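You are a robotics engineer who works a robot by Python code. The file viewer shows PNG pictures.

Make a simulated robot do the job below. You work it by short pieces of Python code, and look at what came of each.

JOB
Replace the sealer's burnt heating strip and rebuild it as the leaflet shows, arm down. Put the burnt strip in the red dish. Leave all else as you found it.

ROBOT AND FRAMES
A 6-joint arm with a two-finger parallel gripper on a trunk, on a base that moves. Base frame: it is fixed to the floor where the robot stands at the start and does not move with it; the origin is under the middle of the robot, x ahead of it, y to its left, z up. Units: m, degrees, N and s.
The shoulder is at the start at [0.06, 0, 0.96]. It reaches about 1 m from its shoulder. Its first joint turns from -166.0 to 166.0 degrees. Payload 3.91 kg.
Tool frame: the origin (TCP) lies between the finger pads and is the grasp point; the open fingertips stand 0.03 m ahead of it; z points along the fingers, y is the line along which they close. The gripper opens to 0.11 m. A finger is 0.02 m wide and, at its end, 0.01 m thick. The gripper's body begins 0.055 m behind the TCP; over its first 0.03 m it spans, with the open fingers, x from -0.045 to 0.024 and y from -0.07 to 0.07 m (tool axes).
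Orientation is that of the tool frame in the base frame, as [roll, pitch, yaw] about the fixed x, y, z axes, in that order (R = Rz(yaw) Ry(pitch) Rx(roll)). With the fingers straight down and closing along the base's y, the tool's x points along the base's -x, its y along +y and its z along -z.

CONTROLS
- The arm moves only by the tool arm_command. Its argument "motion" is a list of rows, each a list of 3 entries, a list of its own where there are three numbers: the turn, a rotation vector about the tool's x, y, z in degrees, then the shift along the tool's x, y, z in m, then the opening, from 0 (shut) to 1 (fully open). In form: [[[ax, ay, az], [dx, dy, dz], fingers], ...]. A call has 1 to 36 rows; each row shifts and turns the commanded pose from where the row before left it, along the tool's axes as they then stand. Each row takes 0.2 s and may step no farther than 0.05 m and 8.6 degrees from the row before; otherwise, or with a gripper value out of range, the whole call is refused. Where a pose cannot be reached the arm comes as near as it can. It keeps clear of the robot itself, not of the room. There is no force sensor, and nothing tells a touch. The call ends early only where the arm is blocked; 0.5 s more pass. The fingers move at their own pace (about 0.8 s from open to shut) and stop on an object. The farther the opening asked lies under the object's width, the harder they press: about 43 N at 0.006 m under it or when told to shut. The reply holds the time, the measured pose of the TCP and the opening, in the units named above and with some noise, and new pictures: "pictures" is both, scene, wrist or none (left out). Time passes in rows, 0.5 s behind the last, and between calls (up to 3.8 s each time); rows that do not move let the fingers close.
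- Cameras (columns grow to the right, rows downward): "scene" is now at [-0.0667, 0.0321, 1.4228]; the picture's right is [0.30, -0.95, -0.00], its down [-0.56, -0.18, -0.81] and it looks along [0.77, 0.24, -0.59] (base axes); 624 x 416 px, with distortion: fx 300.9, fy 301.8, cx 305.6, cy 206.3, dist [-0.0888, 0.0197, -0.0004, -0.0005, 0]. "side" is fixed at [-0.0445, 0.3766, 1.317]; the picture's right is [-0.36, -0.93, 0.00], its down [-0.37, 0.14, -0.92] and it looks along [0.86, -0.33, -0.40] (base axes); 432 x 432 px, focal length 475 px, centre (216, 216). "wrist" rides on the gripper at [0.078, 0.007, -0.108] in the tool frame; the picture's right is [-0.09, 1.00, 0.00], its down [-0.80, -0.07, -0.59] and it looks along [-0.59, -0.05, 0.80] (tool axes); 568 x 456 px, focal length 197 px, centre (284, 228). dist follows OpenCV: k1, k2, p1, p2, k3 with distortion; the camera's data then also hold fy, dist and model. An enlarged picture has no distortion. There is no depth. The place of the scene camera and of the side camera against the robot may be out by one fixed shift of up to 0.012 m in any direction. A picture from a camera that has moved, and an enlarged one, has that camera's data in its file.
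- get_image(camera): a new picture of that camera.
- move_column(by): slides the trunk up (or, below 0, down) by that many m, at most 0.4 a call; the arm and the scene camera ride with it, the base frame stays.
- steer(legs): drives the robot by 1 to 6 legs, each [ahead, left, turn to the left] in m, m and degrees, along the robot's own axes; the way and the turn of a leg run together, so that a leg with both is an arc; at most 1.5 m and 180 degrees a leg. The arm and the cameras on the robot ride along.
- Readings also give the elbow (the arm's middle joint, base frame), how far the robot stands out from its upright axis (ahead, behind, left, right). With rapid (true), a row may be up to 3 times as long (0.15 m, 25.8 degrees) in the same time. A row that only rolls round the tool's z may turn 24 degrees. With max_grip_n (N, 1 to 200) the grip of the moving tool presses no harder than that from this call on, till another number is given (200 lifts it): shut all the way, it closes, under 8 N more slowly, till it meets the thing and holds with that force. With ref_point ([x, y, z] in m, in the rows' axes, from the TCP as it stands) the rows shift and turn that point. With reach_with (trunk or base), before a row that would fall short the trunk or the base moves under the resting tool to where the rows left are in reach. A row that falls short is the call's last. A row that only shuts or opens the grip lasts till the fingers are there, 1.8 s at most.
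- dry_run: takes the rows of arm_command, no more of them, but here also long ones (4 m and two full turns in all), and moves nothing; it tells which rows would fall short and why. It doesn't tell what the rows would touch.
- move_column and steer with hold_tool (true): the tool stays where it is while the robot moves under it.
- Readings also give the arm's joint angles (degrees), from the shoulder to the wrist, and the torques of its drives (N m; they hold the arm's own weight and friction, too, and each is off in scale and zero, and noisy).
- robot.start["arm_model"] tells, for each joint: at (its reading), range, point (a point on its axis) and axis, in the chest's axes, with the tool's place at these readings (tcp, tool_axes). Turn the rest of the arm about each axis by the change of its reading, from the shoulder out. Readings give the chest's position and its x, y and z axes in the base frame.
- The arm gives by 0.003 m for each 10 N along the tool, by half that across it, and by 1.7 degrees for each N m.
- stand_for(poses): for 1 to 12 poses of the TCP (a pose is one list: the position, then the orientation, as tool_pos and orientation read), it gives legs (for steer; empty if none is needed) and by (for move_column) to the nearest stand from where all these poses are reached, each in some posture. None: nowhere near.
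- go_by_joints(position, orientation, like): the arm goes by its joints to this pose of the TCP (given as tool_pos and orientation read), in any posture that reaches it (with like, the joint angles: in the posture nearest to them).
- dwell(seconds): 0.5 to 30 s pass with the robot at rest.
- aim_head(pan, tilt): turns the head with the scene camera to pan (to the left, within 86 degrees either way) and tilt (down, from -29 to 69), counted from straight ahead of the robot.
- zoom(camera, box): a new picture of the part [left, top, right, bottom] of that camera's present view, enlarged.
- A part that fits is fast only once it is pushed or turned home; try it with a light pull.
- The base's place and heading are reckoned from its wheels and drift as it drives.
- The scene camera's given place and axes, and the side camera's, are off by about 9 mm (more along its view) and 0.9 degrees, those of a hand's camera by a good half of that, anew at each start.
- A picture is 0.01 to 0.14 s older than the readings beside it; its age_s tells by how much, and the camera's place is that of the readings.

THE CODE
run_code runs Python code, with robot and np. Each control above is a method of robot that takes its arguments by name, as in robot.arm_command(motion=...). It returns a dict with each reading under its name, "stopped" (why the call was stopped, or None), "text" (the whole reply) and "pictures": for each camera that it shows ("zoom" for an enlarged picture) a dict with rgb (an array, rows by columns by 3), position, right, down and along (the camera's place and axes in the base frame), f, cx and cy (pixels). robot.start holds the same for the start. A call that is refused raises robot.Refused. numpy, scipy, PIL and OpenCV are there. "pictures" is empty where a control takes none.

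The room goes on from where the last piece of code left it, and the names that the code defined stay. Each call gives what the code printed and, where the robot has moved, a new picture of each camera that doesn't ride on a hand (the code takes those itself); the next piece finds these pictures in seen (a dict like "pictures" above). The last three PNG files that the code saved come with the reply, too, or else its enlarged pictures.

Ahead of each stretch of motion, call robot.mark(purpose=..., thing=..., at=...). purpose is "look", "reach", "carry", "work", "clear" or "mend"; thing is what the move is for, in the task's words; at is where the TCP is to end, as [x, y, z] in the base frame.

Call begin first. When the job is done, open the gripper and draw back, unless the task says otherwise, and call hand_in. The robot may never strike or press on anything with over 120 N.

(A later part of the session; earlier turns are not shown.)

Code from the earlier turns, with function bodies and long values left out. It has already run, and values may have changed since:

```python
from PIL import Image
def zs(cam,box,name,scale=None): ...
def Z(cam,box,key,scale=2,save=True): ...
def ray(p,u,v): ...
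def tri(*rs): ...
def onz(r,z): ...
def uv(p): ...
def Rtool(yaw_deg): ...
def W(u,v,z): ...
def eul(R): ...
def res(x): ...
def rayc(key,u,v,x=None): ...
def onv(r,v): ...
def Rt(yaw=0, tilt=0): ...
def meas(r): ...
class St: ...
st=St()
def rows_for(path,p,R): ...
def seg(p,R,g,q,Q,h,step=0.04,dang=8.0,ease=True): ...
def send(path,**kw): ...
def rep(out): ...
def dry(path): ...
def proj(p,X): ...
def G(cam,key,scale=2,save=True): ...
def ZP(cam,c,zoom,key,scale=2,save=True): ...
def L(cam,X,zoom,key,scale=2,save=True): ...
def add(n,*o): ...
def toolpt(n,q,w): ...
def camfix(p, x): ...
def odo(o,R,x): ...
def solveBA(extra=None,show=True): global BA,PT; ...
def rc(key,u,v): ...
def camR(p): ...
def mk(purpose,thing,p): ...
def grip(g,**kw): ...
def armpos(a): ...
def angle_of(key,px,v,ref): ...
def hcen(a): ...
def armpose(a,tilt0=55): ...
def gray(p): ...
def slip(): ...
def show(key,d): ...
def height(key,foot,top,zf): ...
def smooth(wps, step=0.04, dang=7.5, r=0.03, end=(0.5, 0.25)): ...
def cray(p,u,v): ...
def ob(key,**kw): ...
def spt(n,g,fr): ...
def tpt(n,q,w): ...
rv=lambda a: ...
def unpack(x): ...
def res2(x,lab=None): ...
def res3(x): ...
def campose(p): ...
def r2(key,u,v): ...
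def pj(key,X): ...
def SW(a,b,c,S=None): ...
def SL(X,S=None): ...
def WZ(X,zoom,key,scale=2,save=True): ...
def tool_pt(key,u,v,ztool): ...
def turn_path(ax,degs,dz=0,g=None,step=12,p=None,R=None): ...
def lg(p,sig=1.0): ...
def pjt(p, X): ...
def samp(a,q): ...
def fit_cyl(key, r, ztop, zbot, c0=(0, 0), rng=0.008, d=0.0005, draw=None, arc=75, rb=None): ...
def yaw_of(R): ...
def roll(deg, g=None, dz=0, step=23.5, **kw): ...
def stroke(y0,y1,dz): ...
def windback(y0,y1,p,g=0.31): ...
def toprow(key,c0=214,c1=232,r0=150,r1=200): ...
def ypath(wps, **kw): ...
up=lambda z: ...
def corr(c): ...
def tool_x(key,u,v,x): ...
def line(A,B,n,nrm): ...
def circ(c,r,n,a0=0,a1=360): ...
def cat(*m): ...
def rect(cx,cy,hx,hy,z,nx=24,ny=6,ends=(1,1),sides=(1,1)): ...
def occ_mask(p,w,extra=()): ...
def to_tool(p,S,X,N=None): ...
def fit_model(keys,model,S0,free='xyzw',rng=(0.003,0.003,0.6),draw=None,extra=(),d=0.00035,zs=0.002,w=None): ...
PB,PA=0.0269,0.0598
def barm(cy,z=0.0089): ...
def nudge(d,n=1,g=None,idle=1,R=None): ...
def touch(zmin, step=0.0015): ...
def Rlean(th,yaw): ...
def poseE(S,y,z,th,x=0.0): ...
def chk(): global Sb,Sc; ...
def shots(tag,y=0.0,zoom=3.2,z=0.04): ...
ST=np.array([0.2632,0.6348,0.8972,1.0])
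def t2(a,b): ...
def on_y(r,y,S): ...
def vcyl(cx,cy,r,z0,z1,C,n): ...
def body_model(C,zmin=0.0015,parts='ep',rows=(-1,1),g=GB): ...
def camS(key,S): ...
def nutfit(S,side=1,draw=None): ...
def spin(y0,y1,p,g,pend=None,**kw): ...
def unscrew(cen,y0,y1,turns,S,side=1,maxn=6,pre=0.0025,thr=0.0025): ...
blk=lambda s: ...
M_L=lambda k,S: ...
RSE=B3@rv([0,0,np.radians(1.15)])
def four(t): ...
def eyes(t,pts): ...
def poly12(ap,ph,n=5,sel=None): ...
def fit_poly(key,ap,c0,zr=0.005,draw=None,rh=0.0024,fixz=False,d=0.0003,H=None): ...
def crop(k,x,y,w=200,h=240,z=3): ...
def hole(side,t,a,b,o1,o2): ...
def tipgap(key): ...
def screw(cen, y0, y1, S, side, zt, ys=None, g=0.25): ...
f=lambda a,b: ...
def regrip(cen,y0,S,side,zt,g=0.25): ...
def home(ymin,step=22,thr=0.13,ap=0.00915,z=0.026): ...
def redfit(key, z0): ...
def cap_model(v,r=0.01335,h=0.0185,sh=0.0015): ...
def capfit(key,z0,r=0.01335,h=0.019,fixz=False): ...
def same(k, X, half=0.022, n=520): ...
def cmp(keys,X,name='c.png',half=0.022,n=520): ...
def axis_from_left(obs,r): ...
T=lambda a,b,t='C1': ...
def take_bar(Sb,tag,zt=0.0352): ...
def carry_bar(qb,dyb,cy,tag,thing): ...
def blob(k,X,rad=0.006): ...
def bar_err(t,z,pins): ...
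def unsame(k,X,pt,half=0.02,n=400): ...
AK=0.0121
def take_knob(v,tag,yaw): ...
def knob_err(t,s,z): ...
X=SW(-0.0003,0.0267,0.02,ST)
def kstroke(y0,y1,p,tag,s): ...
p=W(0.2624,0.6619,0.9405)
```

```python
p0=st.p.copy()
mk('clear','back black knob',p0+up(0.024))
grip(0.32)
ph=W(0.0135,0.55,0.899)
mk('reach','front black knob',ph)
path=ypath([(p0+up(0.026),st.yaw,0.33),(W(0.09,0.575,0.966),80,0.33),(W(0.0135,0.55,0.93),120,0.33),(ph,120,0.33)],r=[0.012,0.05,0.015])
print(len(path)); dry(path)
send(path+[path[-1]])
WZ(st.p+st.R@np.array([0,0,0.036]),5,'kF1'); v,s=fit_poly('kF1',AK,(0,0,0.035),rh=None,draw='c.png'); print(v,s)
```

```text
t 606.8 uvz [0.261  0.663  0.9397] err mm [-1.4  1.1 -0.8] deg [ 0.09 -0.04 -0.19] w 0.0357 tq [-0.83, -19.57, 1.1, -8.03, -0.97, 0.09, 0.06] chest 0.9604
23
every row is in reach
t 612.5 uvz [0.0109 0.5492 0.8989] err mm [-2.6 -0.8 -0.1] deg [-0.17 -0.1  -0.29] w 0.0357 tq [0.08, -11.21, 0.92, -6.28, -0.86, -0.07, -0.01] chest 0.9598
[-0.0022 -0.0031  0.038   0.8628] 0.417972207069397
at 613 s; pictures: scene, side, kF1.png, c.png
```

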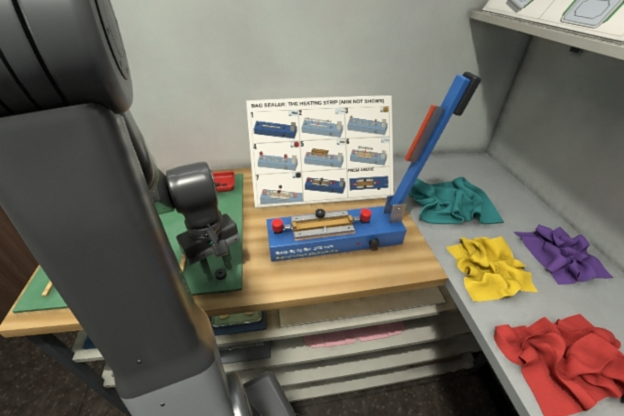

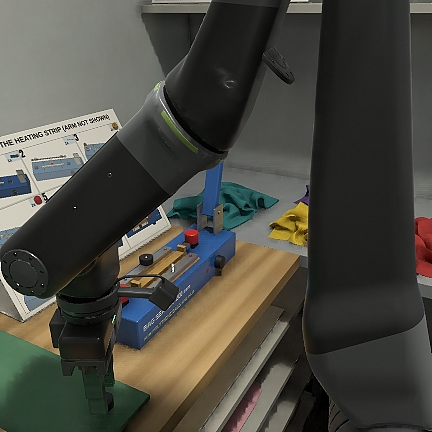

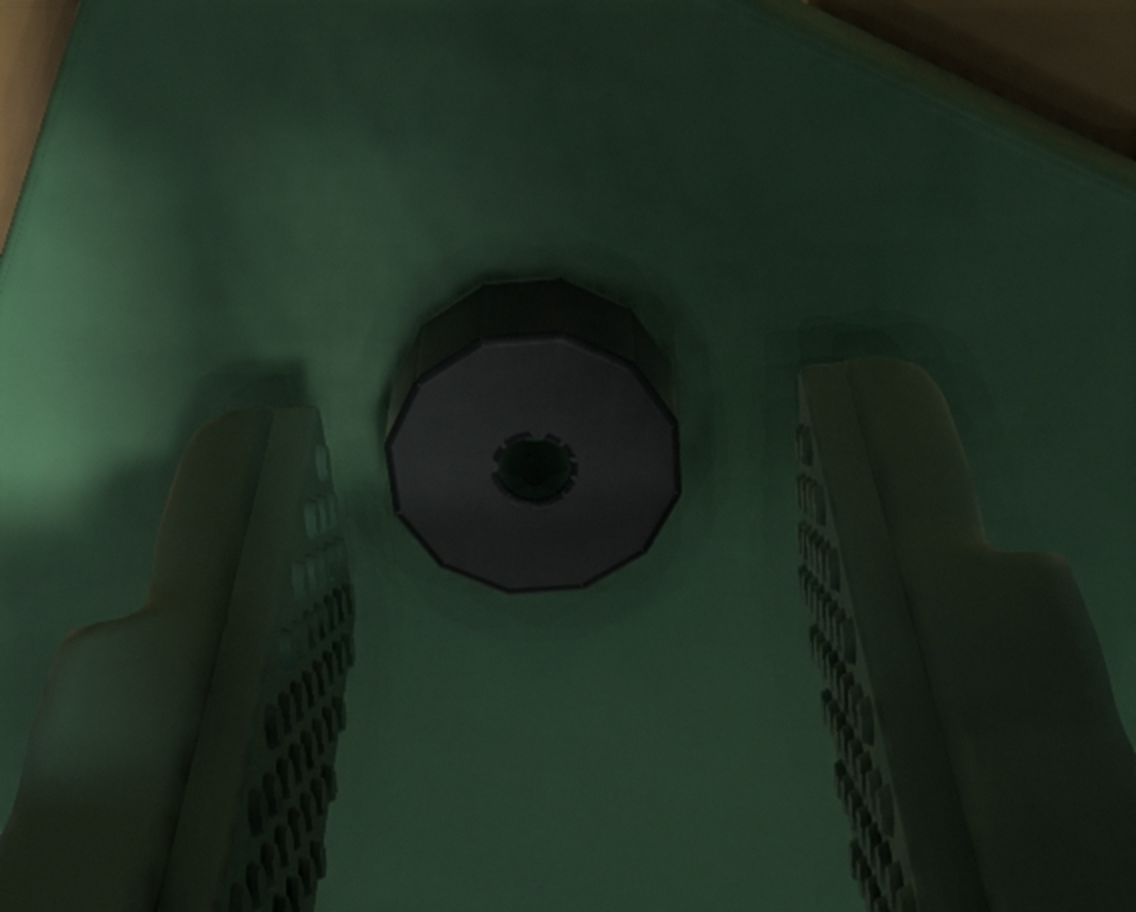

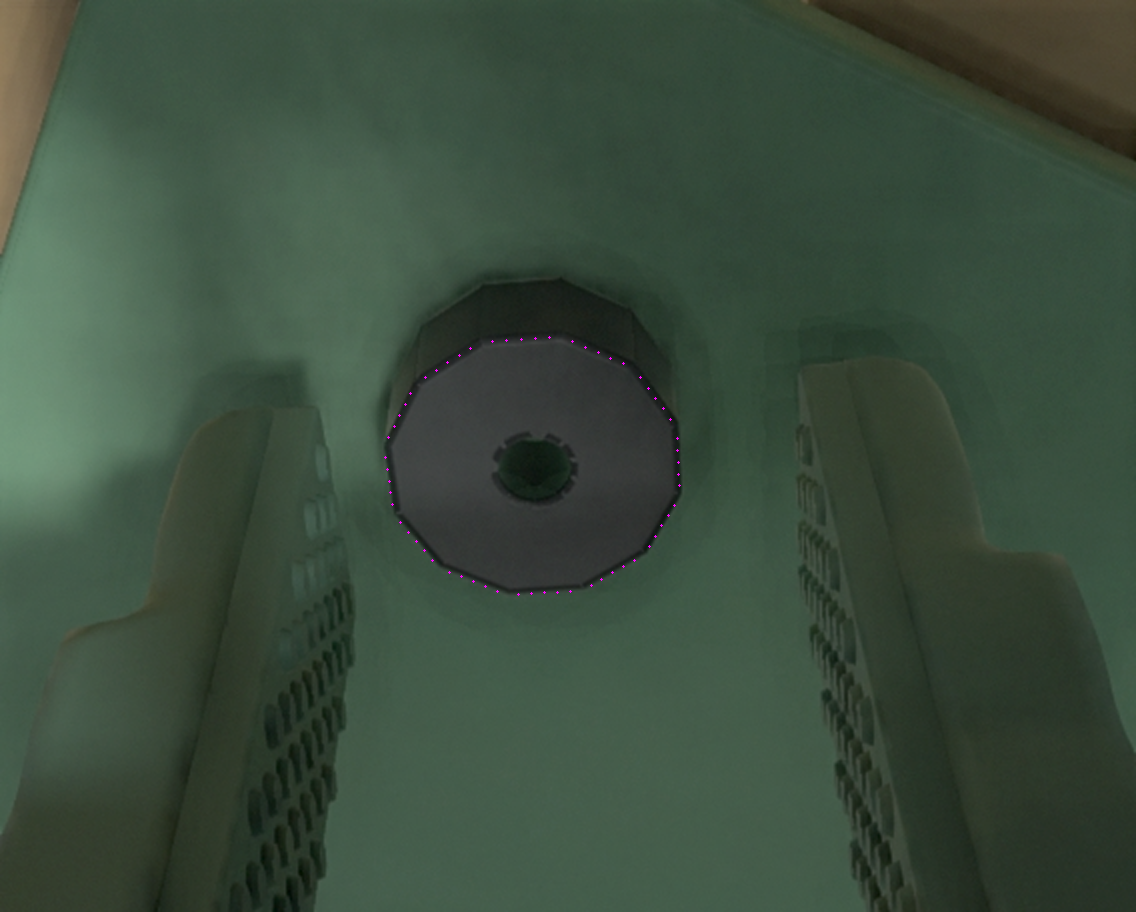

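```python
v,s=fit_poly('kF1',AK,(0,0,0.0365),rh=None,fixz=True); print(v,s)
mk('reach','front black knob',st.p+st.R@np.array([v[0],v[1],v[2]-0.0223]))
vF=take_knob(v,'kF2',120)
print(uv(st.p))
```

```text
[-0.0012 -0.0029  0.0365  1.1083] 0.4076019823551178
t 613.4 uvz [0.0126 0.5521 0.8841] err mm [-2.8 -0.4 -0.7] deg [-0.17 -0.1  -0.29] w 0.0357 tq [-0.73, -12.2, 0.91, -5.39, -0.92, -0.06, 0.07] chest 0.9598
[0.0013 0.0019 0.0222 0.4797] 0.4176744222640991
t 614.9 uvz [0.0117 0.5504 0.8841] err mm [-2.9 -0.5 -0.8] deg [-0.4  -0.11  0.31] w 0.0236 tq [-0.42, -11.55, 1.03, -5.76, -0.79, -0.02, 0.05] chest 0.9598
[-0.0022 -0.0002  0.0244 -0.0231] 0.44422587752342224
[0.0146 0.5509 0.8849]
at 615 s; pictures: scene, side, kF2g.png
```

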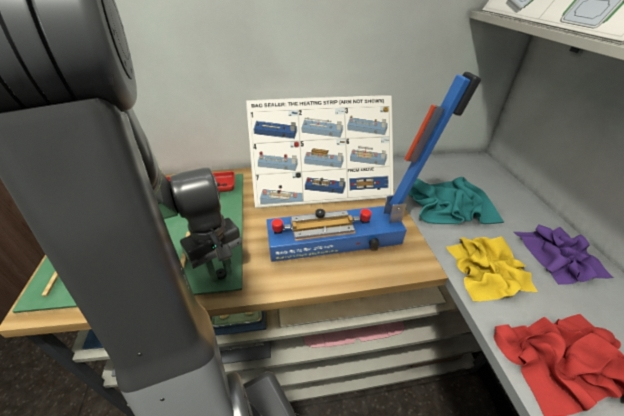

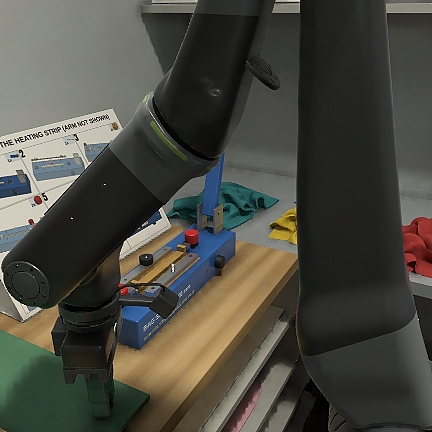

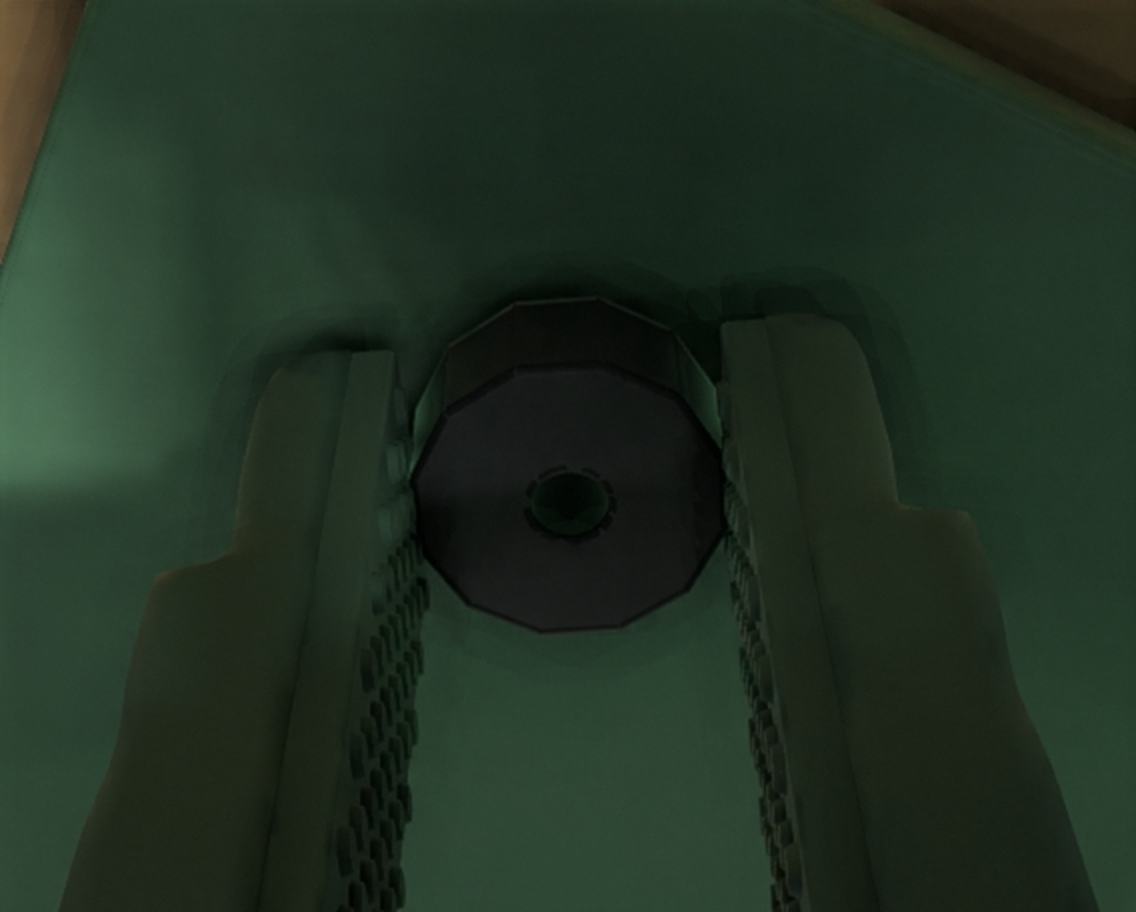

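```python
p0=st.p.copy(); ph=W(0.2638,0.6085,0.9575)
mk('carry','front black knob',ph)
path=ypath([(p0+up(0.05),120,0),(W(0.10,0.575,0.975),165,0),(W(0.2638,0.6085,0.975),230,0),(ph,230,0)],r=[0.03,0.05,0.015])
print(len(path)); dry(path)
send(path+[path[-1]])
sF=(-0.0003,-0.0275)
d=knob_err('kf3',sF,0.040)
```

```text
19
every row is in reach
t 619.4 uvz [0.264  0.6103 0.9576] err mm [0.2 1.8 0.1] deg [ 0.02 -0.28 -0.09] w 0.0235 tq [-0.16, -16.93, 0.96, -8.2, -0.94, 0.05, 0.01] chest 0.9602
[385.9 280.5] [551.3 345.3] [ 0.72  2.46 39.86] [0.0001, 0.0001]
at 619 s; pictures: scene, side, c.png
```

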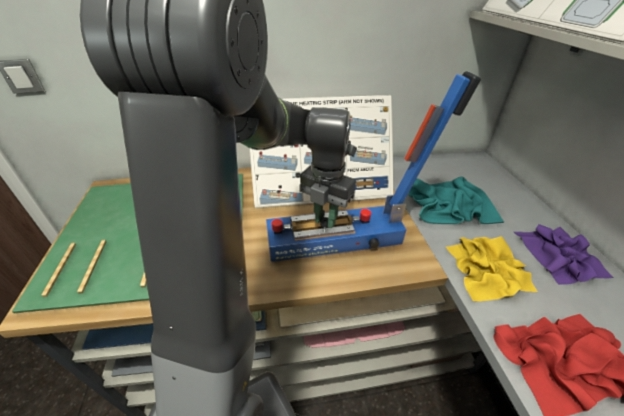

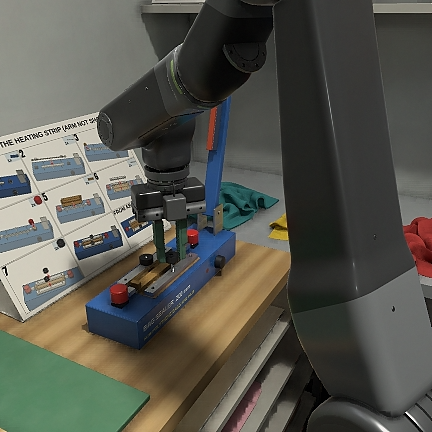

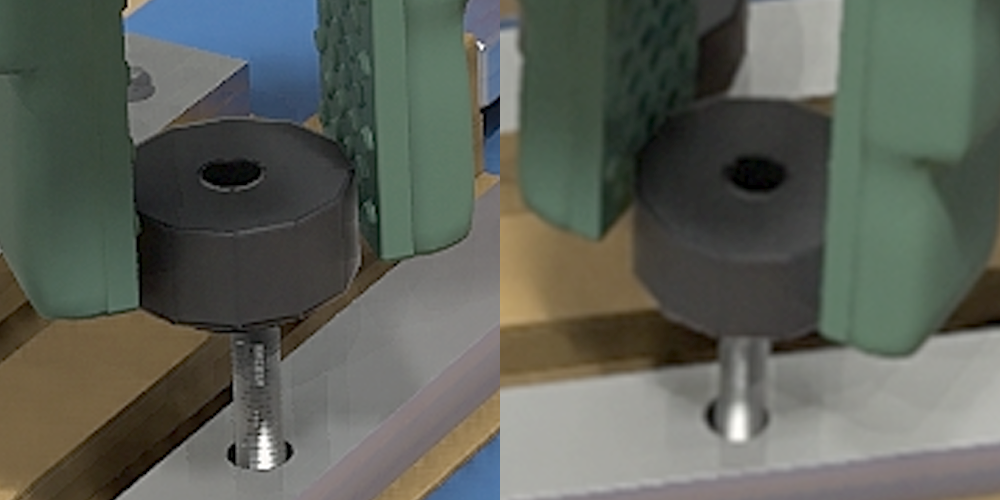

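```python
dd=RSE@np.array([-0.0005,-0.0014,-0.001])
mk('carry','front black knob',st.p+dd+up(-0.013))
nudge(dd,n=1,idle=1)
d=knob_err('kf4',sF,0.039)
```

```text
t 619.8 uvz [0.2636 0.6077 0.9558] err mm [ 0.2  0.6 -0.7] deg [ 0.02 -0.28 -0.09] w 0.0235 tq [-0.1, -16.74, 1.0, -7.94, -1.03, -0.07, -0.01] chest 0.9602
[398.4 287.3] [552.8 354.1] [ 0.58  0.36 39.4 ] [0.0001, 0.0001]
at 620 s; pictures: scene, side, c.png
```

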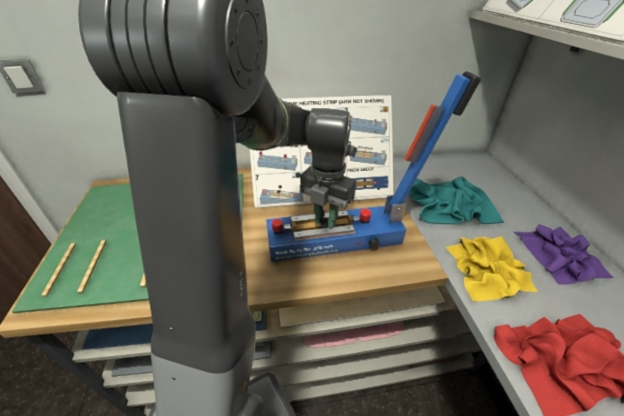

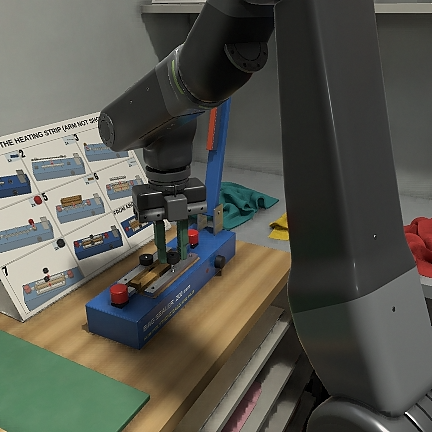

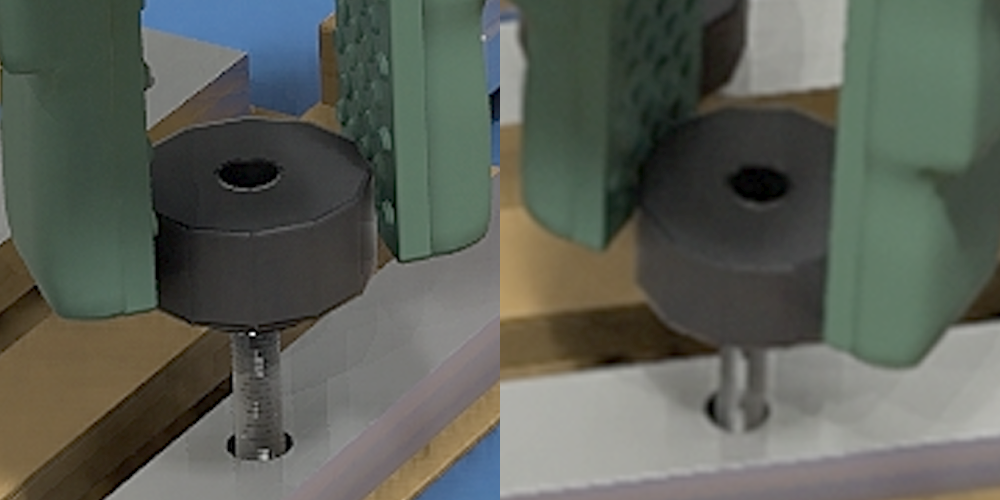

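```python
p1=st.p+RSE@np.array([-0.0005,-0.0001,-0.001])
send([(p1,st.R,0),(p1+up(-0.002),st.R,0),(p1+up(-0.0045),st.R,0),(p1+up(-0.0075),st.R,0),(p1+up(-0.0075),st.R,0)])
d=knob_err('kf5',sF,0.031)
```

```text
t 621.4 uvz [0.2611 0.6087 0.9465] err mm [-1.7  1.7 -1.5] deg [ 0.1  -0.35 -0.09] w 0.0235 tq [-0.57, -17.23, 1.05, -6.65, -1.06, 0.67, 0.08] chest 0.9602
[401.5 347.8] [546.2 390.4] [-0.5  -0.43 30.58] [0.0001, 0.0001]
at 621 s; pictures: scene, side, c.png
```

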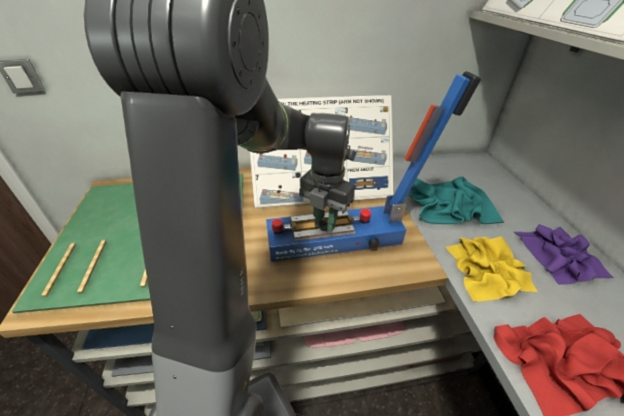

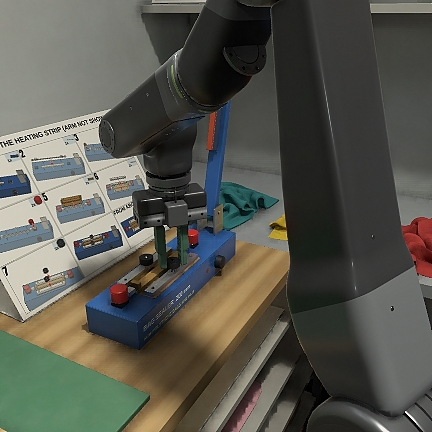

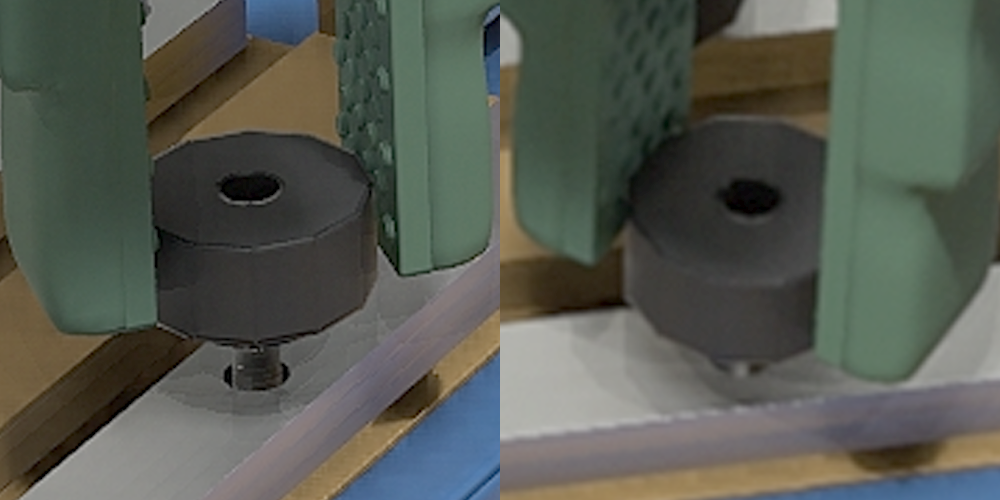

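```python
dd=RSE@np.array([0.0004,0.0008,-0.0055])
nudge(dd,n=2,idle=1)
d=knob_err('kf6',sF,0.026)
WZ(st.p+st.R@np.array([0,0,0.028]),5,'kf6g',save=False); print(fit_poly('kf6g',AK,(0,0,0.0223),rh=None,fixz=True)); print(uv(st.p))
```

```text
t 622.1 uvz [0.2611 0.6073 0.9437] err mm [-2.1 -0.5  1.2] deg [ 0.1  -0.35 -0.09] w 0.0236 tq [-0.05, -15.03, 1.06, -6.65, -0.83, 0.13, -0.03] chest 0.9603
[401.8 373.1] [546.5 403.3] [-0.11  0.06 26.38] [0.0002, 0.0002]
(array([-0.0003, -0.    ,  0.0223,  1.3593]), np.float64(0.563947319984436))
[0.2632 0.6078 0.9425]
at 622 s; pictures: scene, side, c.png
```

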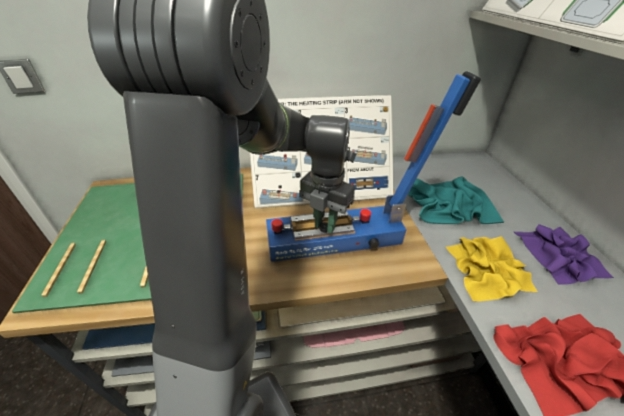

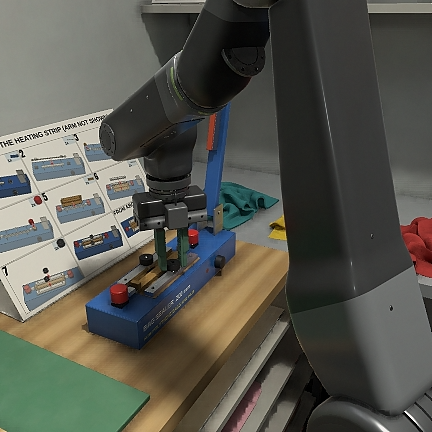

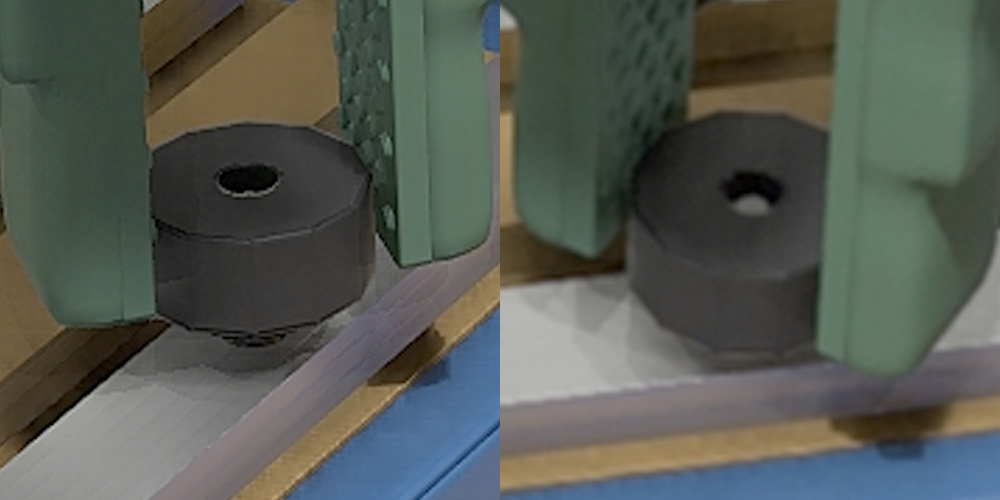

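```python
p=W(0.2632,0.6078,0.9416)
mk('work','front black knob',p)
spin(230,-100,p,0); st.yaw=-100
XF=SW(sF[0],sF[1],0.02,ST)
def look2(tag,prev):
    L('side',SW(0,-PB,0.025),6,'sd'+tag,save=False);L('scene',SW(0,-PB,0.025),6,'sc'+tag,save=False)
    ims=[np.hstack([(np.clip(same(k+t,XF,0.018,500)/255.,0,1)**0.6*255).astype(np.uint8) for t in (prev,tag)]) for k in ('sd','sc')]
    Image.fromarray(np.vstack(ims)).save('c.png')
look2('kf7','kf6')
WZ(st.p+st.R@np.array([0,0,0.028]),5,'kf7g',save=False); print(fit_poly('kf7g',AK,(0,0,0.0223),rh=None,fixz=True))
```

```text
t 625.7 uvz [0.2621 0.6085 0.9419] err mm [-1.1  0.7  0.3] deg [ 0.3  -0.05  0.01] w 0.0235 tq [-0.58, -16.21, 1.01, -5.24, -0.39, 0.77, 0.03] chest 0.9602
(array([-0.0003, -0.0001,  0.0223,  1.3573]), np.float64(0.5602720379829407))
at 626 s; pictures: scene, side, c.png
```

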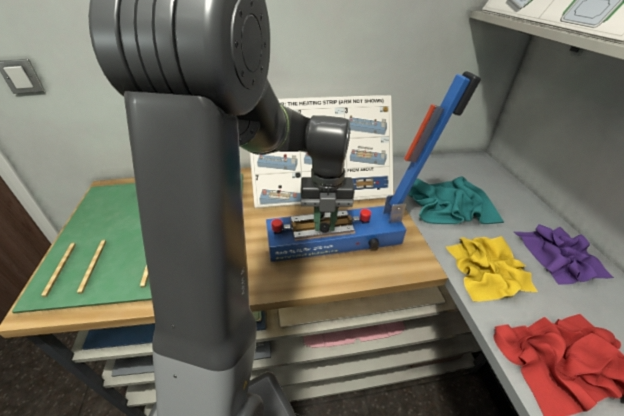

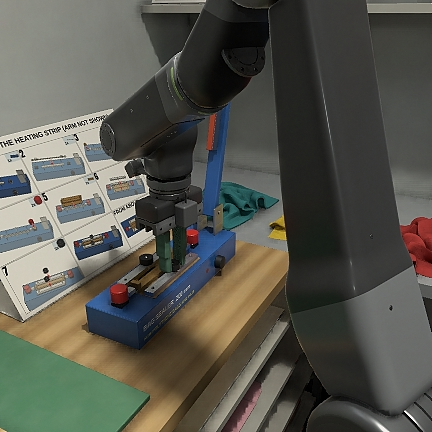

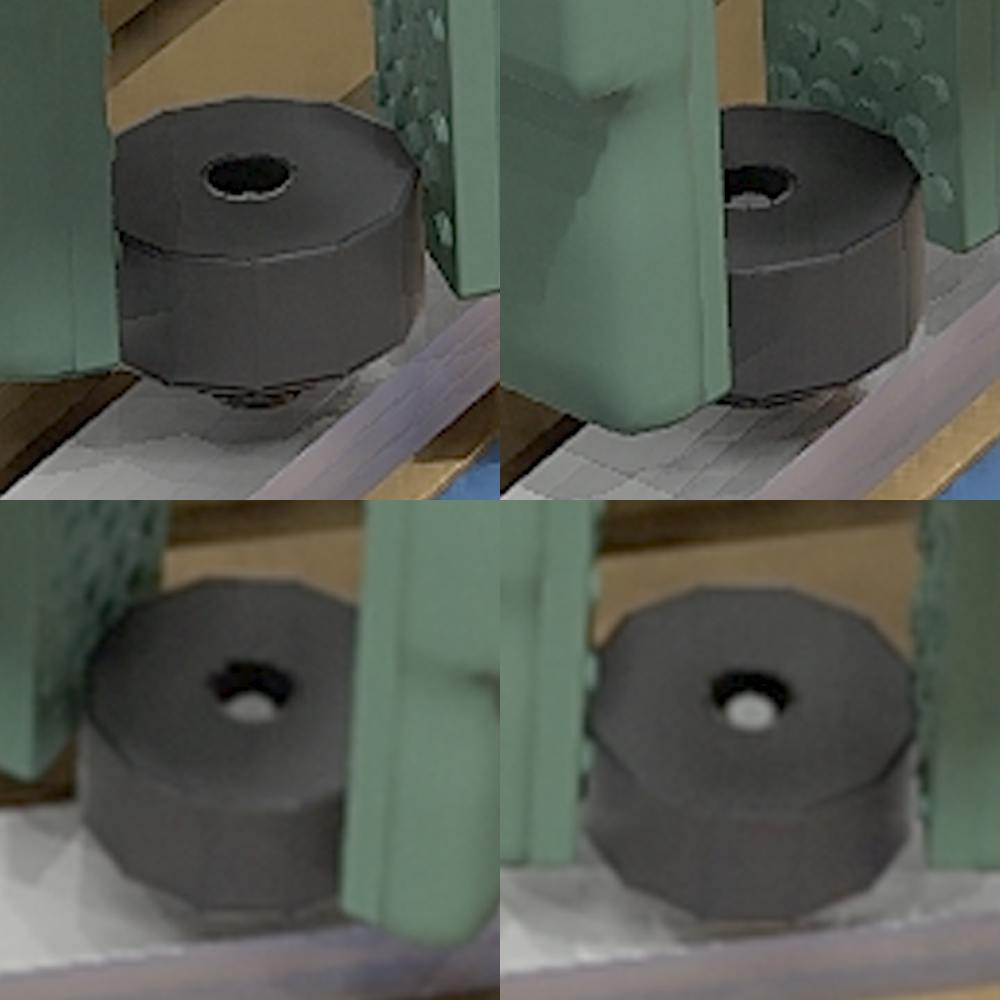

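```python
p=W(0.2632,0.6081,0.9426)
mk('work','front black knob',p)
kstroke(230,-100,p,'kf8',sF)
p=W(0.2632,0.6081,0.9419)
kstroke(230,-100,p,'kf9',sF)
look2('kf9','kf7')
```

```text
t 626.4 uvz [0.2608 0.6075 0.9416] err mm [-2.4 -0.3  0. ] deg [ 0.12  0.08 -0.19] w 0.0336 tq [-0.1, -16.3, 1.01, -8.0, -1.01, 0.05, -0.01] chest 0.9602
t 630.1 uvz [0.2605 0.6089 0.9409] err mm [-2.7  0.8 -1.7] deg [-0.2  -0.09  0.31] w 0.0336 tq [-0.07, -17.31, 0.95, -7.67, -0.94, -0.12, 0.02] chest 0.9602
t 631.2 uvz [0.2606 0.6061 0.9418] err mm [-2.6 -2.  -0.8] deg [-0.14 -0.01 -0.19] w 0.0235 tq [-1.56, -16.78, 0.96, -9.19, -0.87, -0.37, 0.08] chest 0.9602
t 634.8 uvz [0.2611 0.607  0.9401] err mm [-2.1 -1.1 -2. ] deg [-0.18  0.13  0.01] w 0.0234 tq [-1.46, -19.01, 0.98, -8.35, -0.94, 0.07, 0.05] chest 0.9601
(array([-0.0006, -0.0001,  0.0225,  1.0449]), np.float64(0.5566389560699463))
t 635.6 uvz [0.2618 0.607  0.9423] err mm [-1.4 -1.1  0.2] deg [-0.16  0.23  0.01] w 0.0335 tq [0.07, -16.44, 1.1, -8.06, -0.96, 0.07, 0.0] chest 0.9602
t 639.5 uvz [0.2606 0.6087 0.9409] err mm [-2.6  0.6 -1. ] deg [-0.06 -0.08  0.21] w 0.0335 tq [0.02, -16.42, 1.1, -7.62, -1.07, 0.0, 0.02] chest 0.9602
t 640.9 uvz [0.2621 0.6077 0.942 ] err mm [-1.1 -0.4  0.1] deg [-0.36  0.04  0.21] w 0.0237 tq [-1.0, -17.18, 1.01, -7.56, -0.85, 0.21, 0.07] chest 0.9602
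t 644.5 uvz [0.2614 0.6083 0.9402] err mm [-1.8  0.2 -1.2] deg [-0.31 -0.05  0.11] w 0.0236 tq [-1.12, -17.14, 0.97, -7.89, -0.88, 0.0, 0.03] chest 0.9602
(array([-0.0003, -0.0001,  0.0225,  1.0903]), np.float64(0.5598372220993042))
at 644 s; pictures: scene, side, c.png
```

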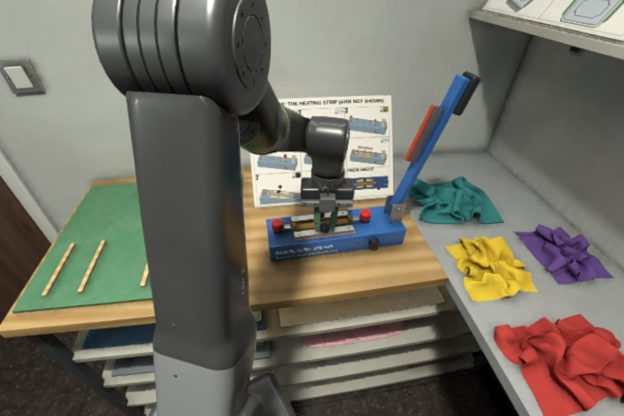

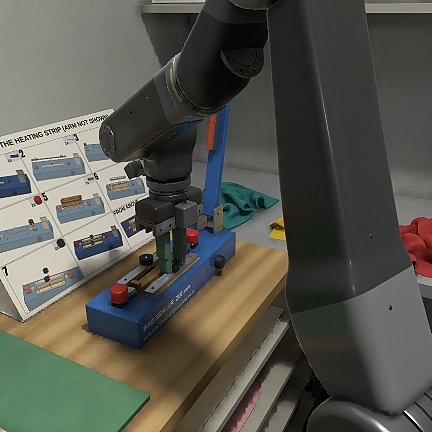

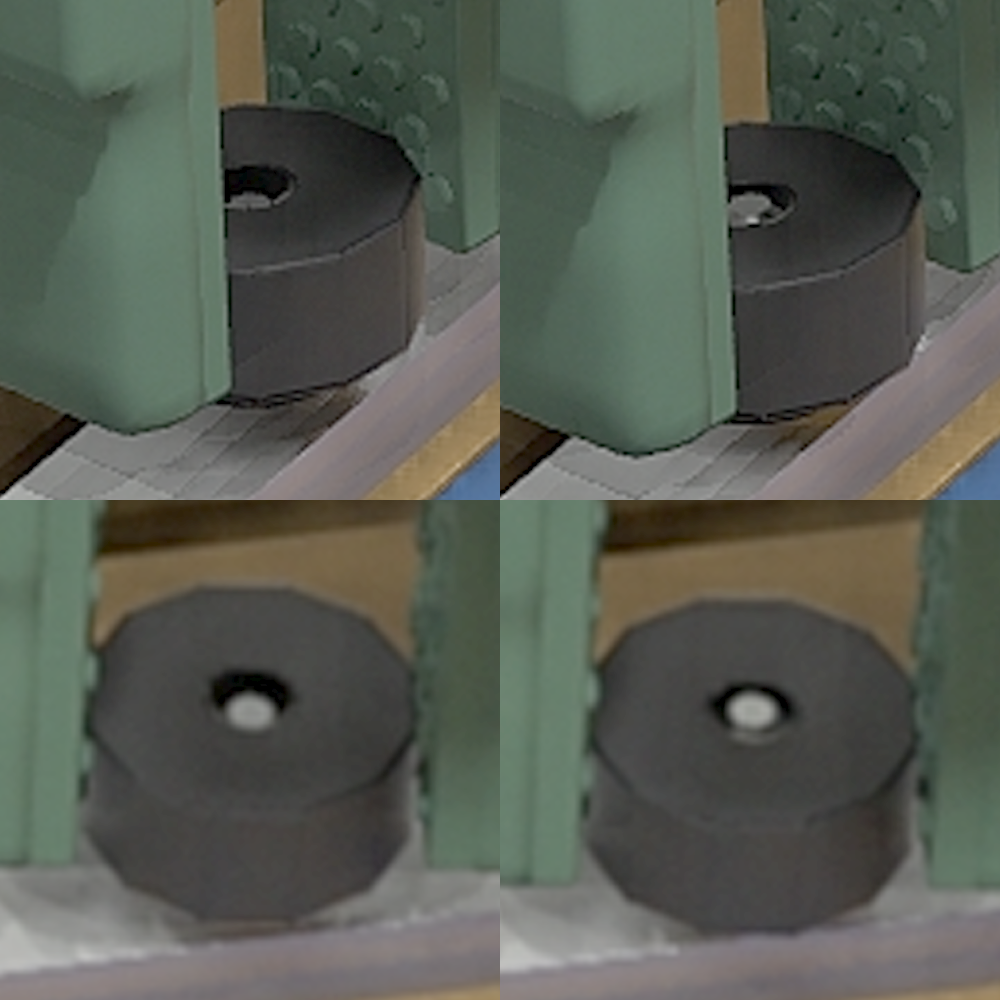

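```python
p=W(0.2632,0.6081,0.9412)
mk('work','front black knob',p+up(-0.0007))
kstroke(230,-100,p,'kf10',sF)
p=W(0.2632,0.6081,0.9405)
windback(-100,140,p,0.31); st.yaw=140
grip(0,max_grip_n=18)
spin(140,-10,p,0); st.yaw=-10
WZ(st.p+st.R@np.array([0,0,0.028]),5,'kf11g'); print(fit_poly('kf11g',AK,(0,0,0.0223),rh=None,fixz=True))
look2('kf11','kf10')
```

```text
t 645.2 uvz [0.2607 0.6084 0.9406] err mm [-2.5  0.3 -0.8] deg [-0.39  0.07  0.11] w 0.0336 tq [0.1, -16.4, 1.01, -7.9, -1.0, 0.07, -0.01] chest 0.9602
t 648.8 uvz [0.2611 0.6078 0.9408] err mm [-2.1 -0.3 -0.4] deg [-0.19 -0.23  0.01] w 0.0336 tq [-0.67, -16.39, 1.1, -8.01, -0.96, 0.07, 0.05] chest 0.9602
t 649.9 uvz [0.2611 0.6077 0.9403] err mm [-2.1 -0.4 -0.9] deg [ 0.08 -0.06  0.01] w 0.0238 tq [-0.89, -17.33, 1.01, -7.59, -1.06, -0.04, 0.05] chest 0.9602
t 653.5 uvz [0.2615 0.6074 0.9396] err mm [-1.7 -0.7 -1.1] deg [-0.2   0.03 -0.09] w 0.0238 tq [-2.84, -17.44, 1.08, -8.42, -0.23, -0.25, 0.01] chest 0.9601
(array([ 0.0006, -0.    ,  0.0225,  0.1808]), np.float64(0.5484264492988586))
t 654.2 uvz [0.26   0.6089 0.9401] err mm [-3.2  0.8 -0.6] deg [-0.51 -0.01  0.01] w 0.0334 tq [-0.05, -16.46, 0.98, -7.85, -0.95, -0.01, -0.01] chest 0.9602
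t 657.2 uvz [0.2612 0.6085 0.9392] err mm [-2.   0.4 -1.3] deg [-0.28 -0.02 -0.19] w 0.0334 tq [-0.69, -17.0, 0.98, -7.92, -0.95, 0.1, -0.01] chest 0.9602
t 658.3 uvz [0.2613 0.6093 0.9398] err mm [-1.9  1.2 -0.7] deg [-0.28 -0.02  0.11] w 0.0234 tq [-1.03, -16.73, 1.02, -7.65, -0.65, 0.39, -0.02] chest 0.9601
t 660.3 uvz [0.2625 0.6069 0.9395] err mm [-0.7 -1.2 -1. ] deg [-0.43 -0.13  0.31] w 0.024 tq [-0.41, -16.82, 1.02, -8.78, -0.66, -0.18, 0.12] chest 0.9602
(array([-0.    ,  0.0001,  0.0223, -5.5851]), np.float64(0.506433367729187))
at 660 s; pictures: scene, side, kf11g.png, c.png
```

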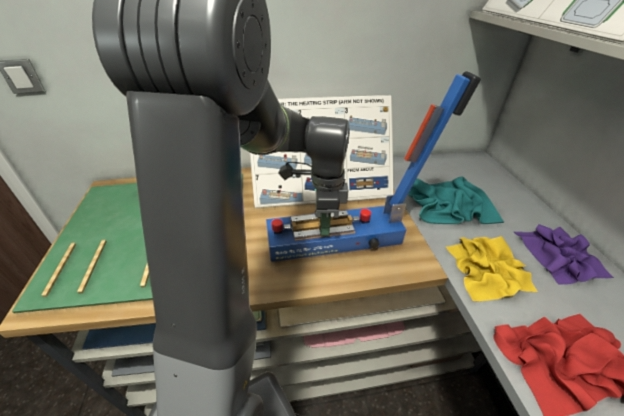

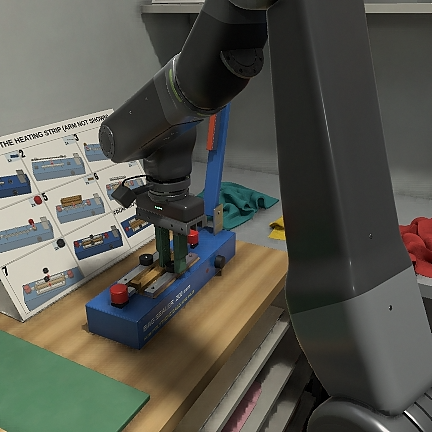

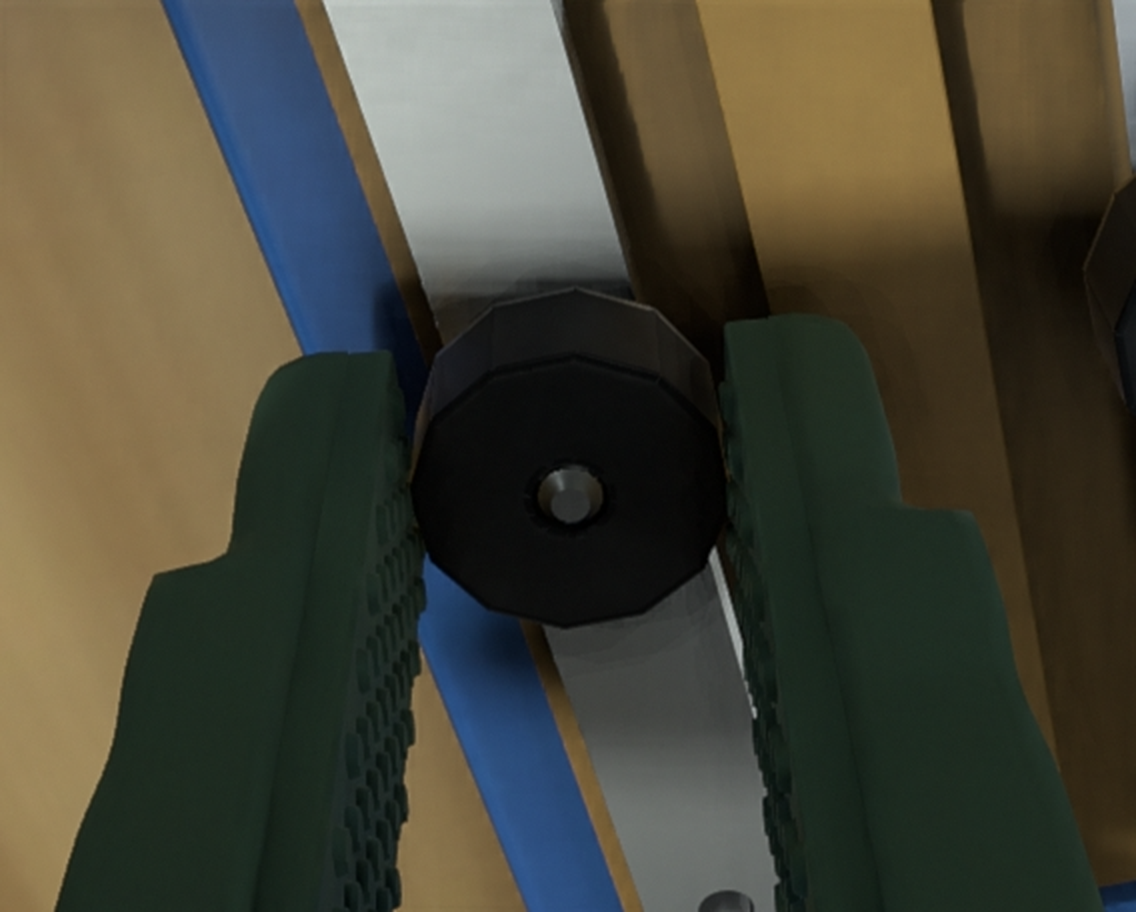

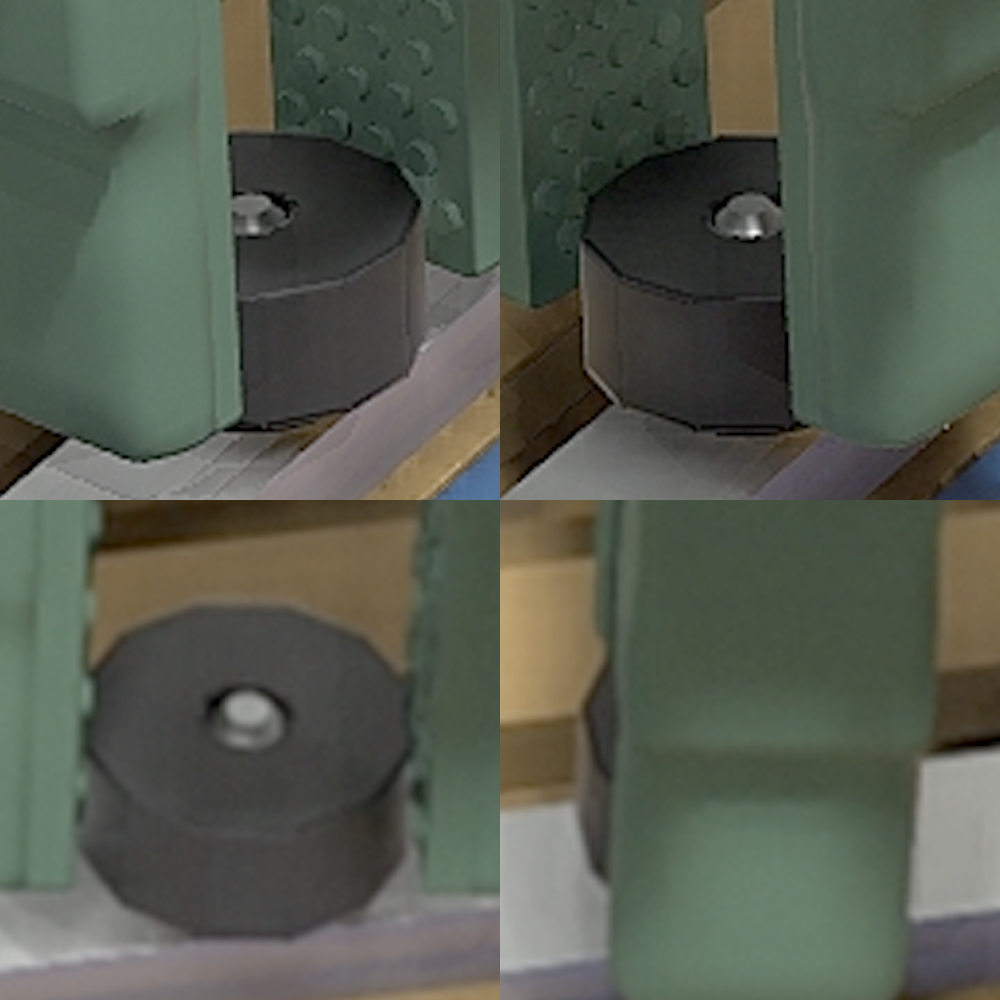

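```python
print(home(st.yaw-16,step=16,ap=AK,z=0.0225))
look2('kf12','kf11')
```

```text
t 661.1 uvz [0.2628 0.6069 0.9398] err mm [-0.4 -1.2 -0.7] deg [-0.27  0.13 -0.09] w 0.024 tq [-1.1, -16.98, 1.01, -9.1, -1.03, -0.5, -0.01] chest 0.9602
== turned 16 J7 -0.01 phase 8.0 w 0.024
True
at 661 s; pictures: scene, side, c.png
```

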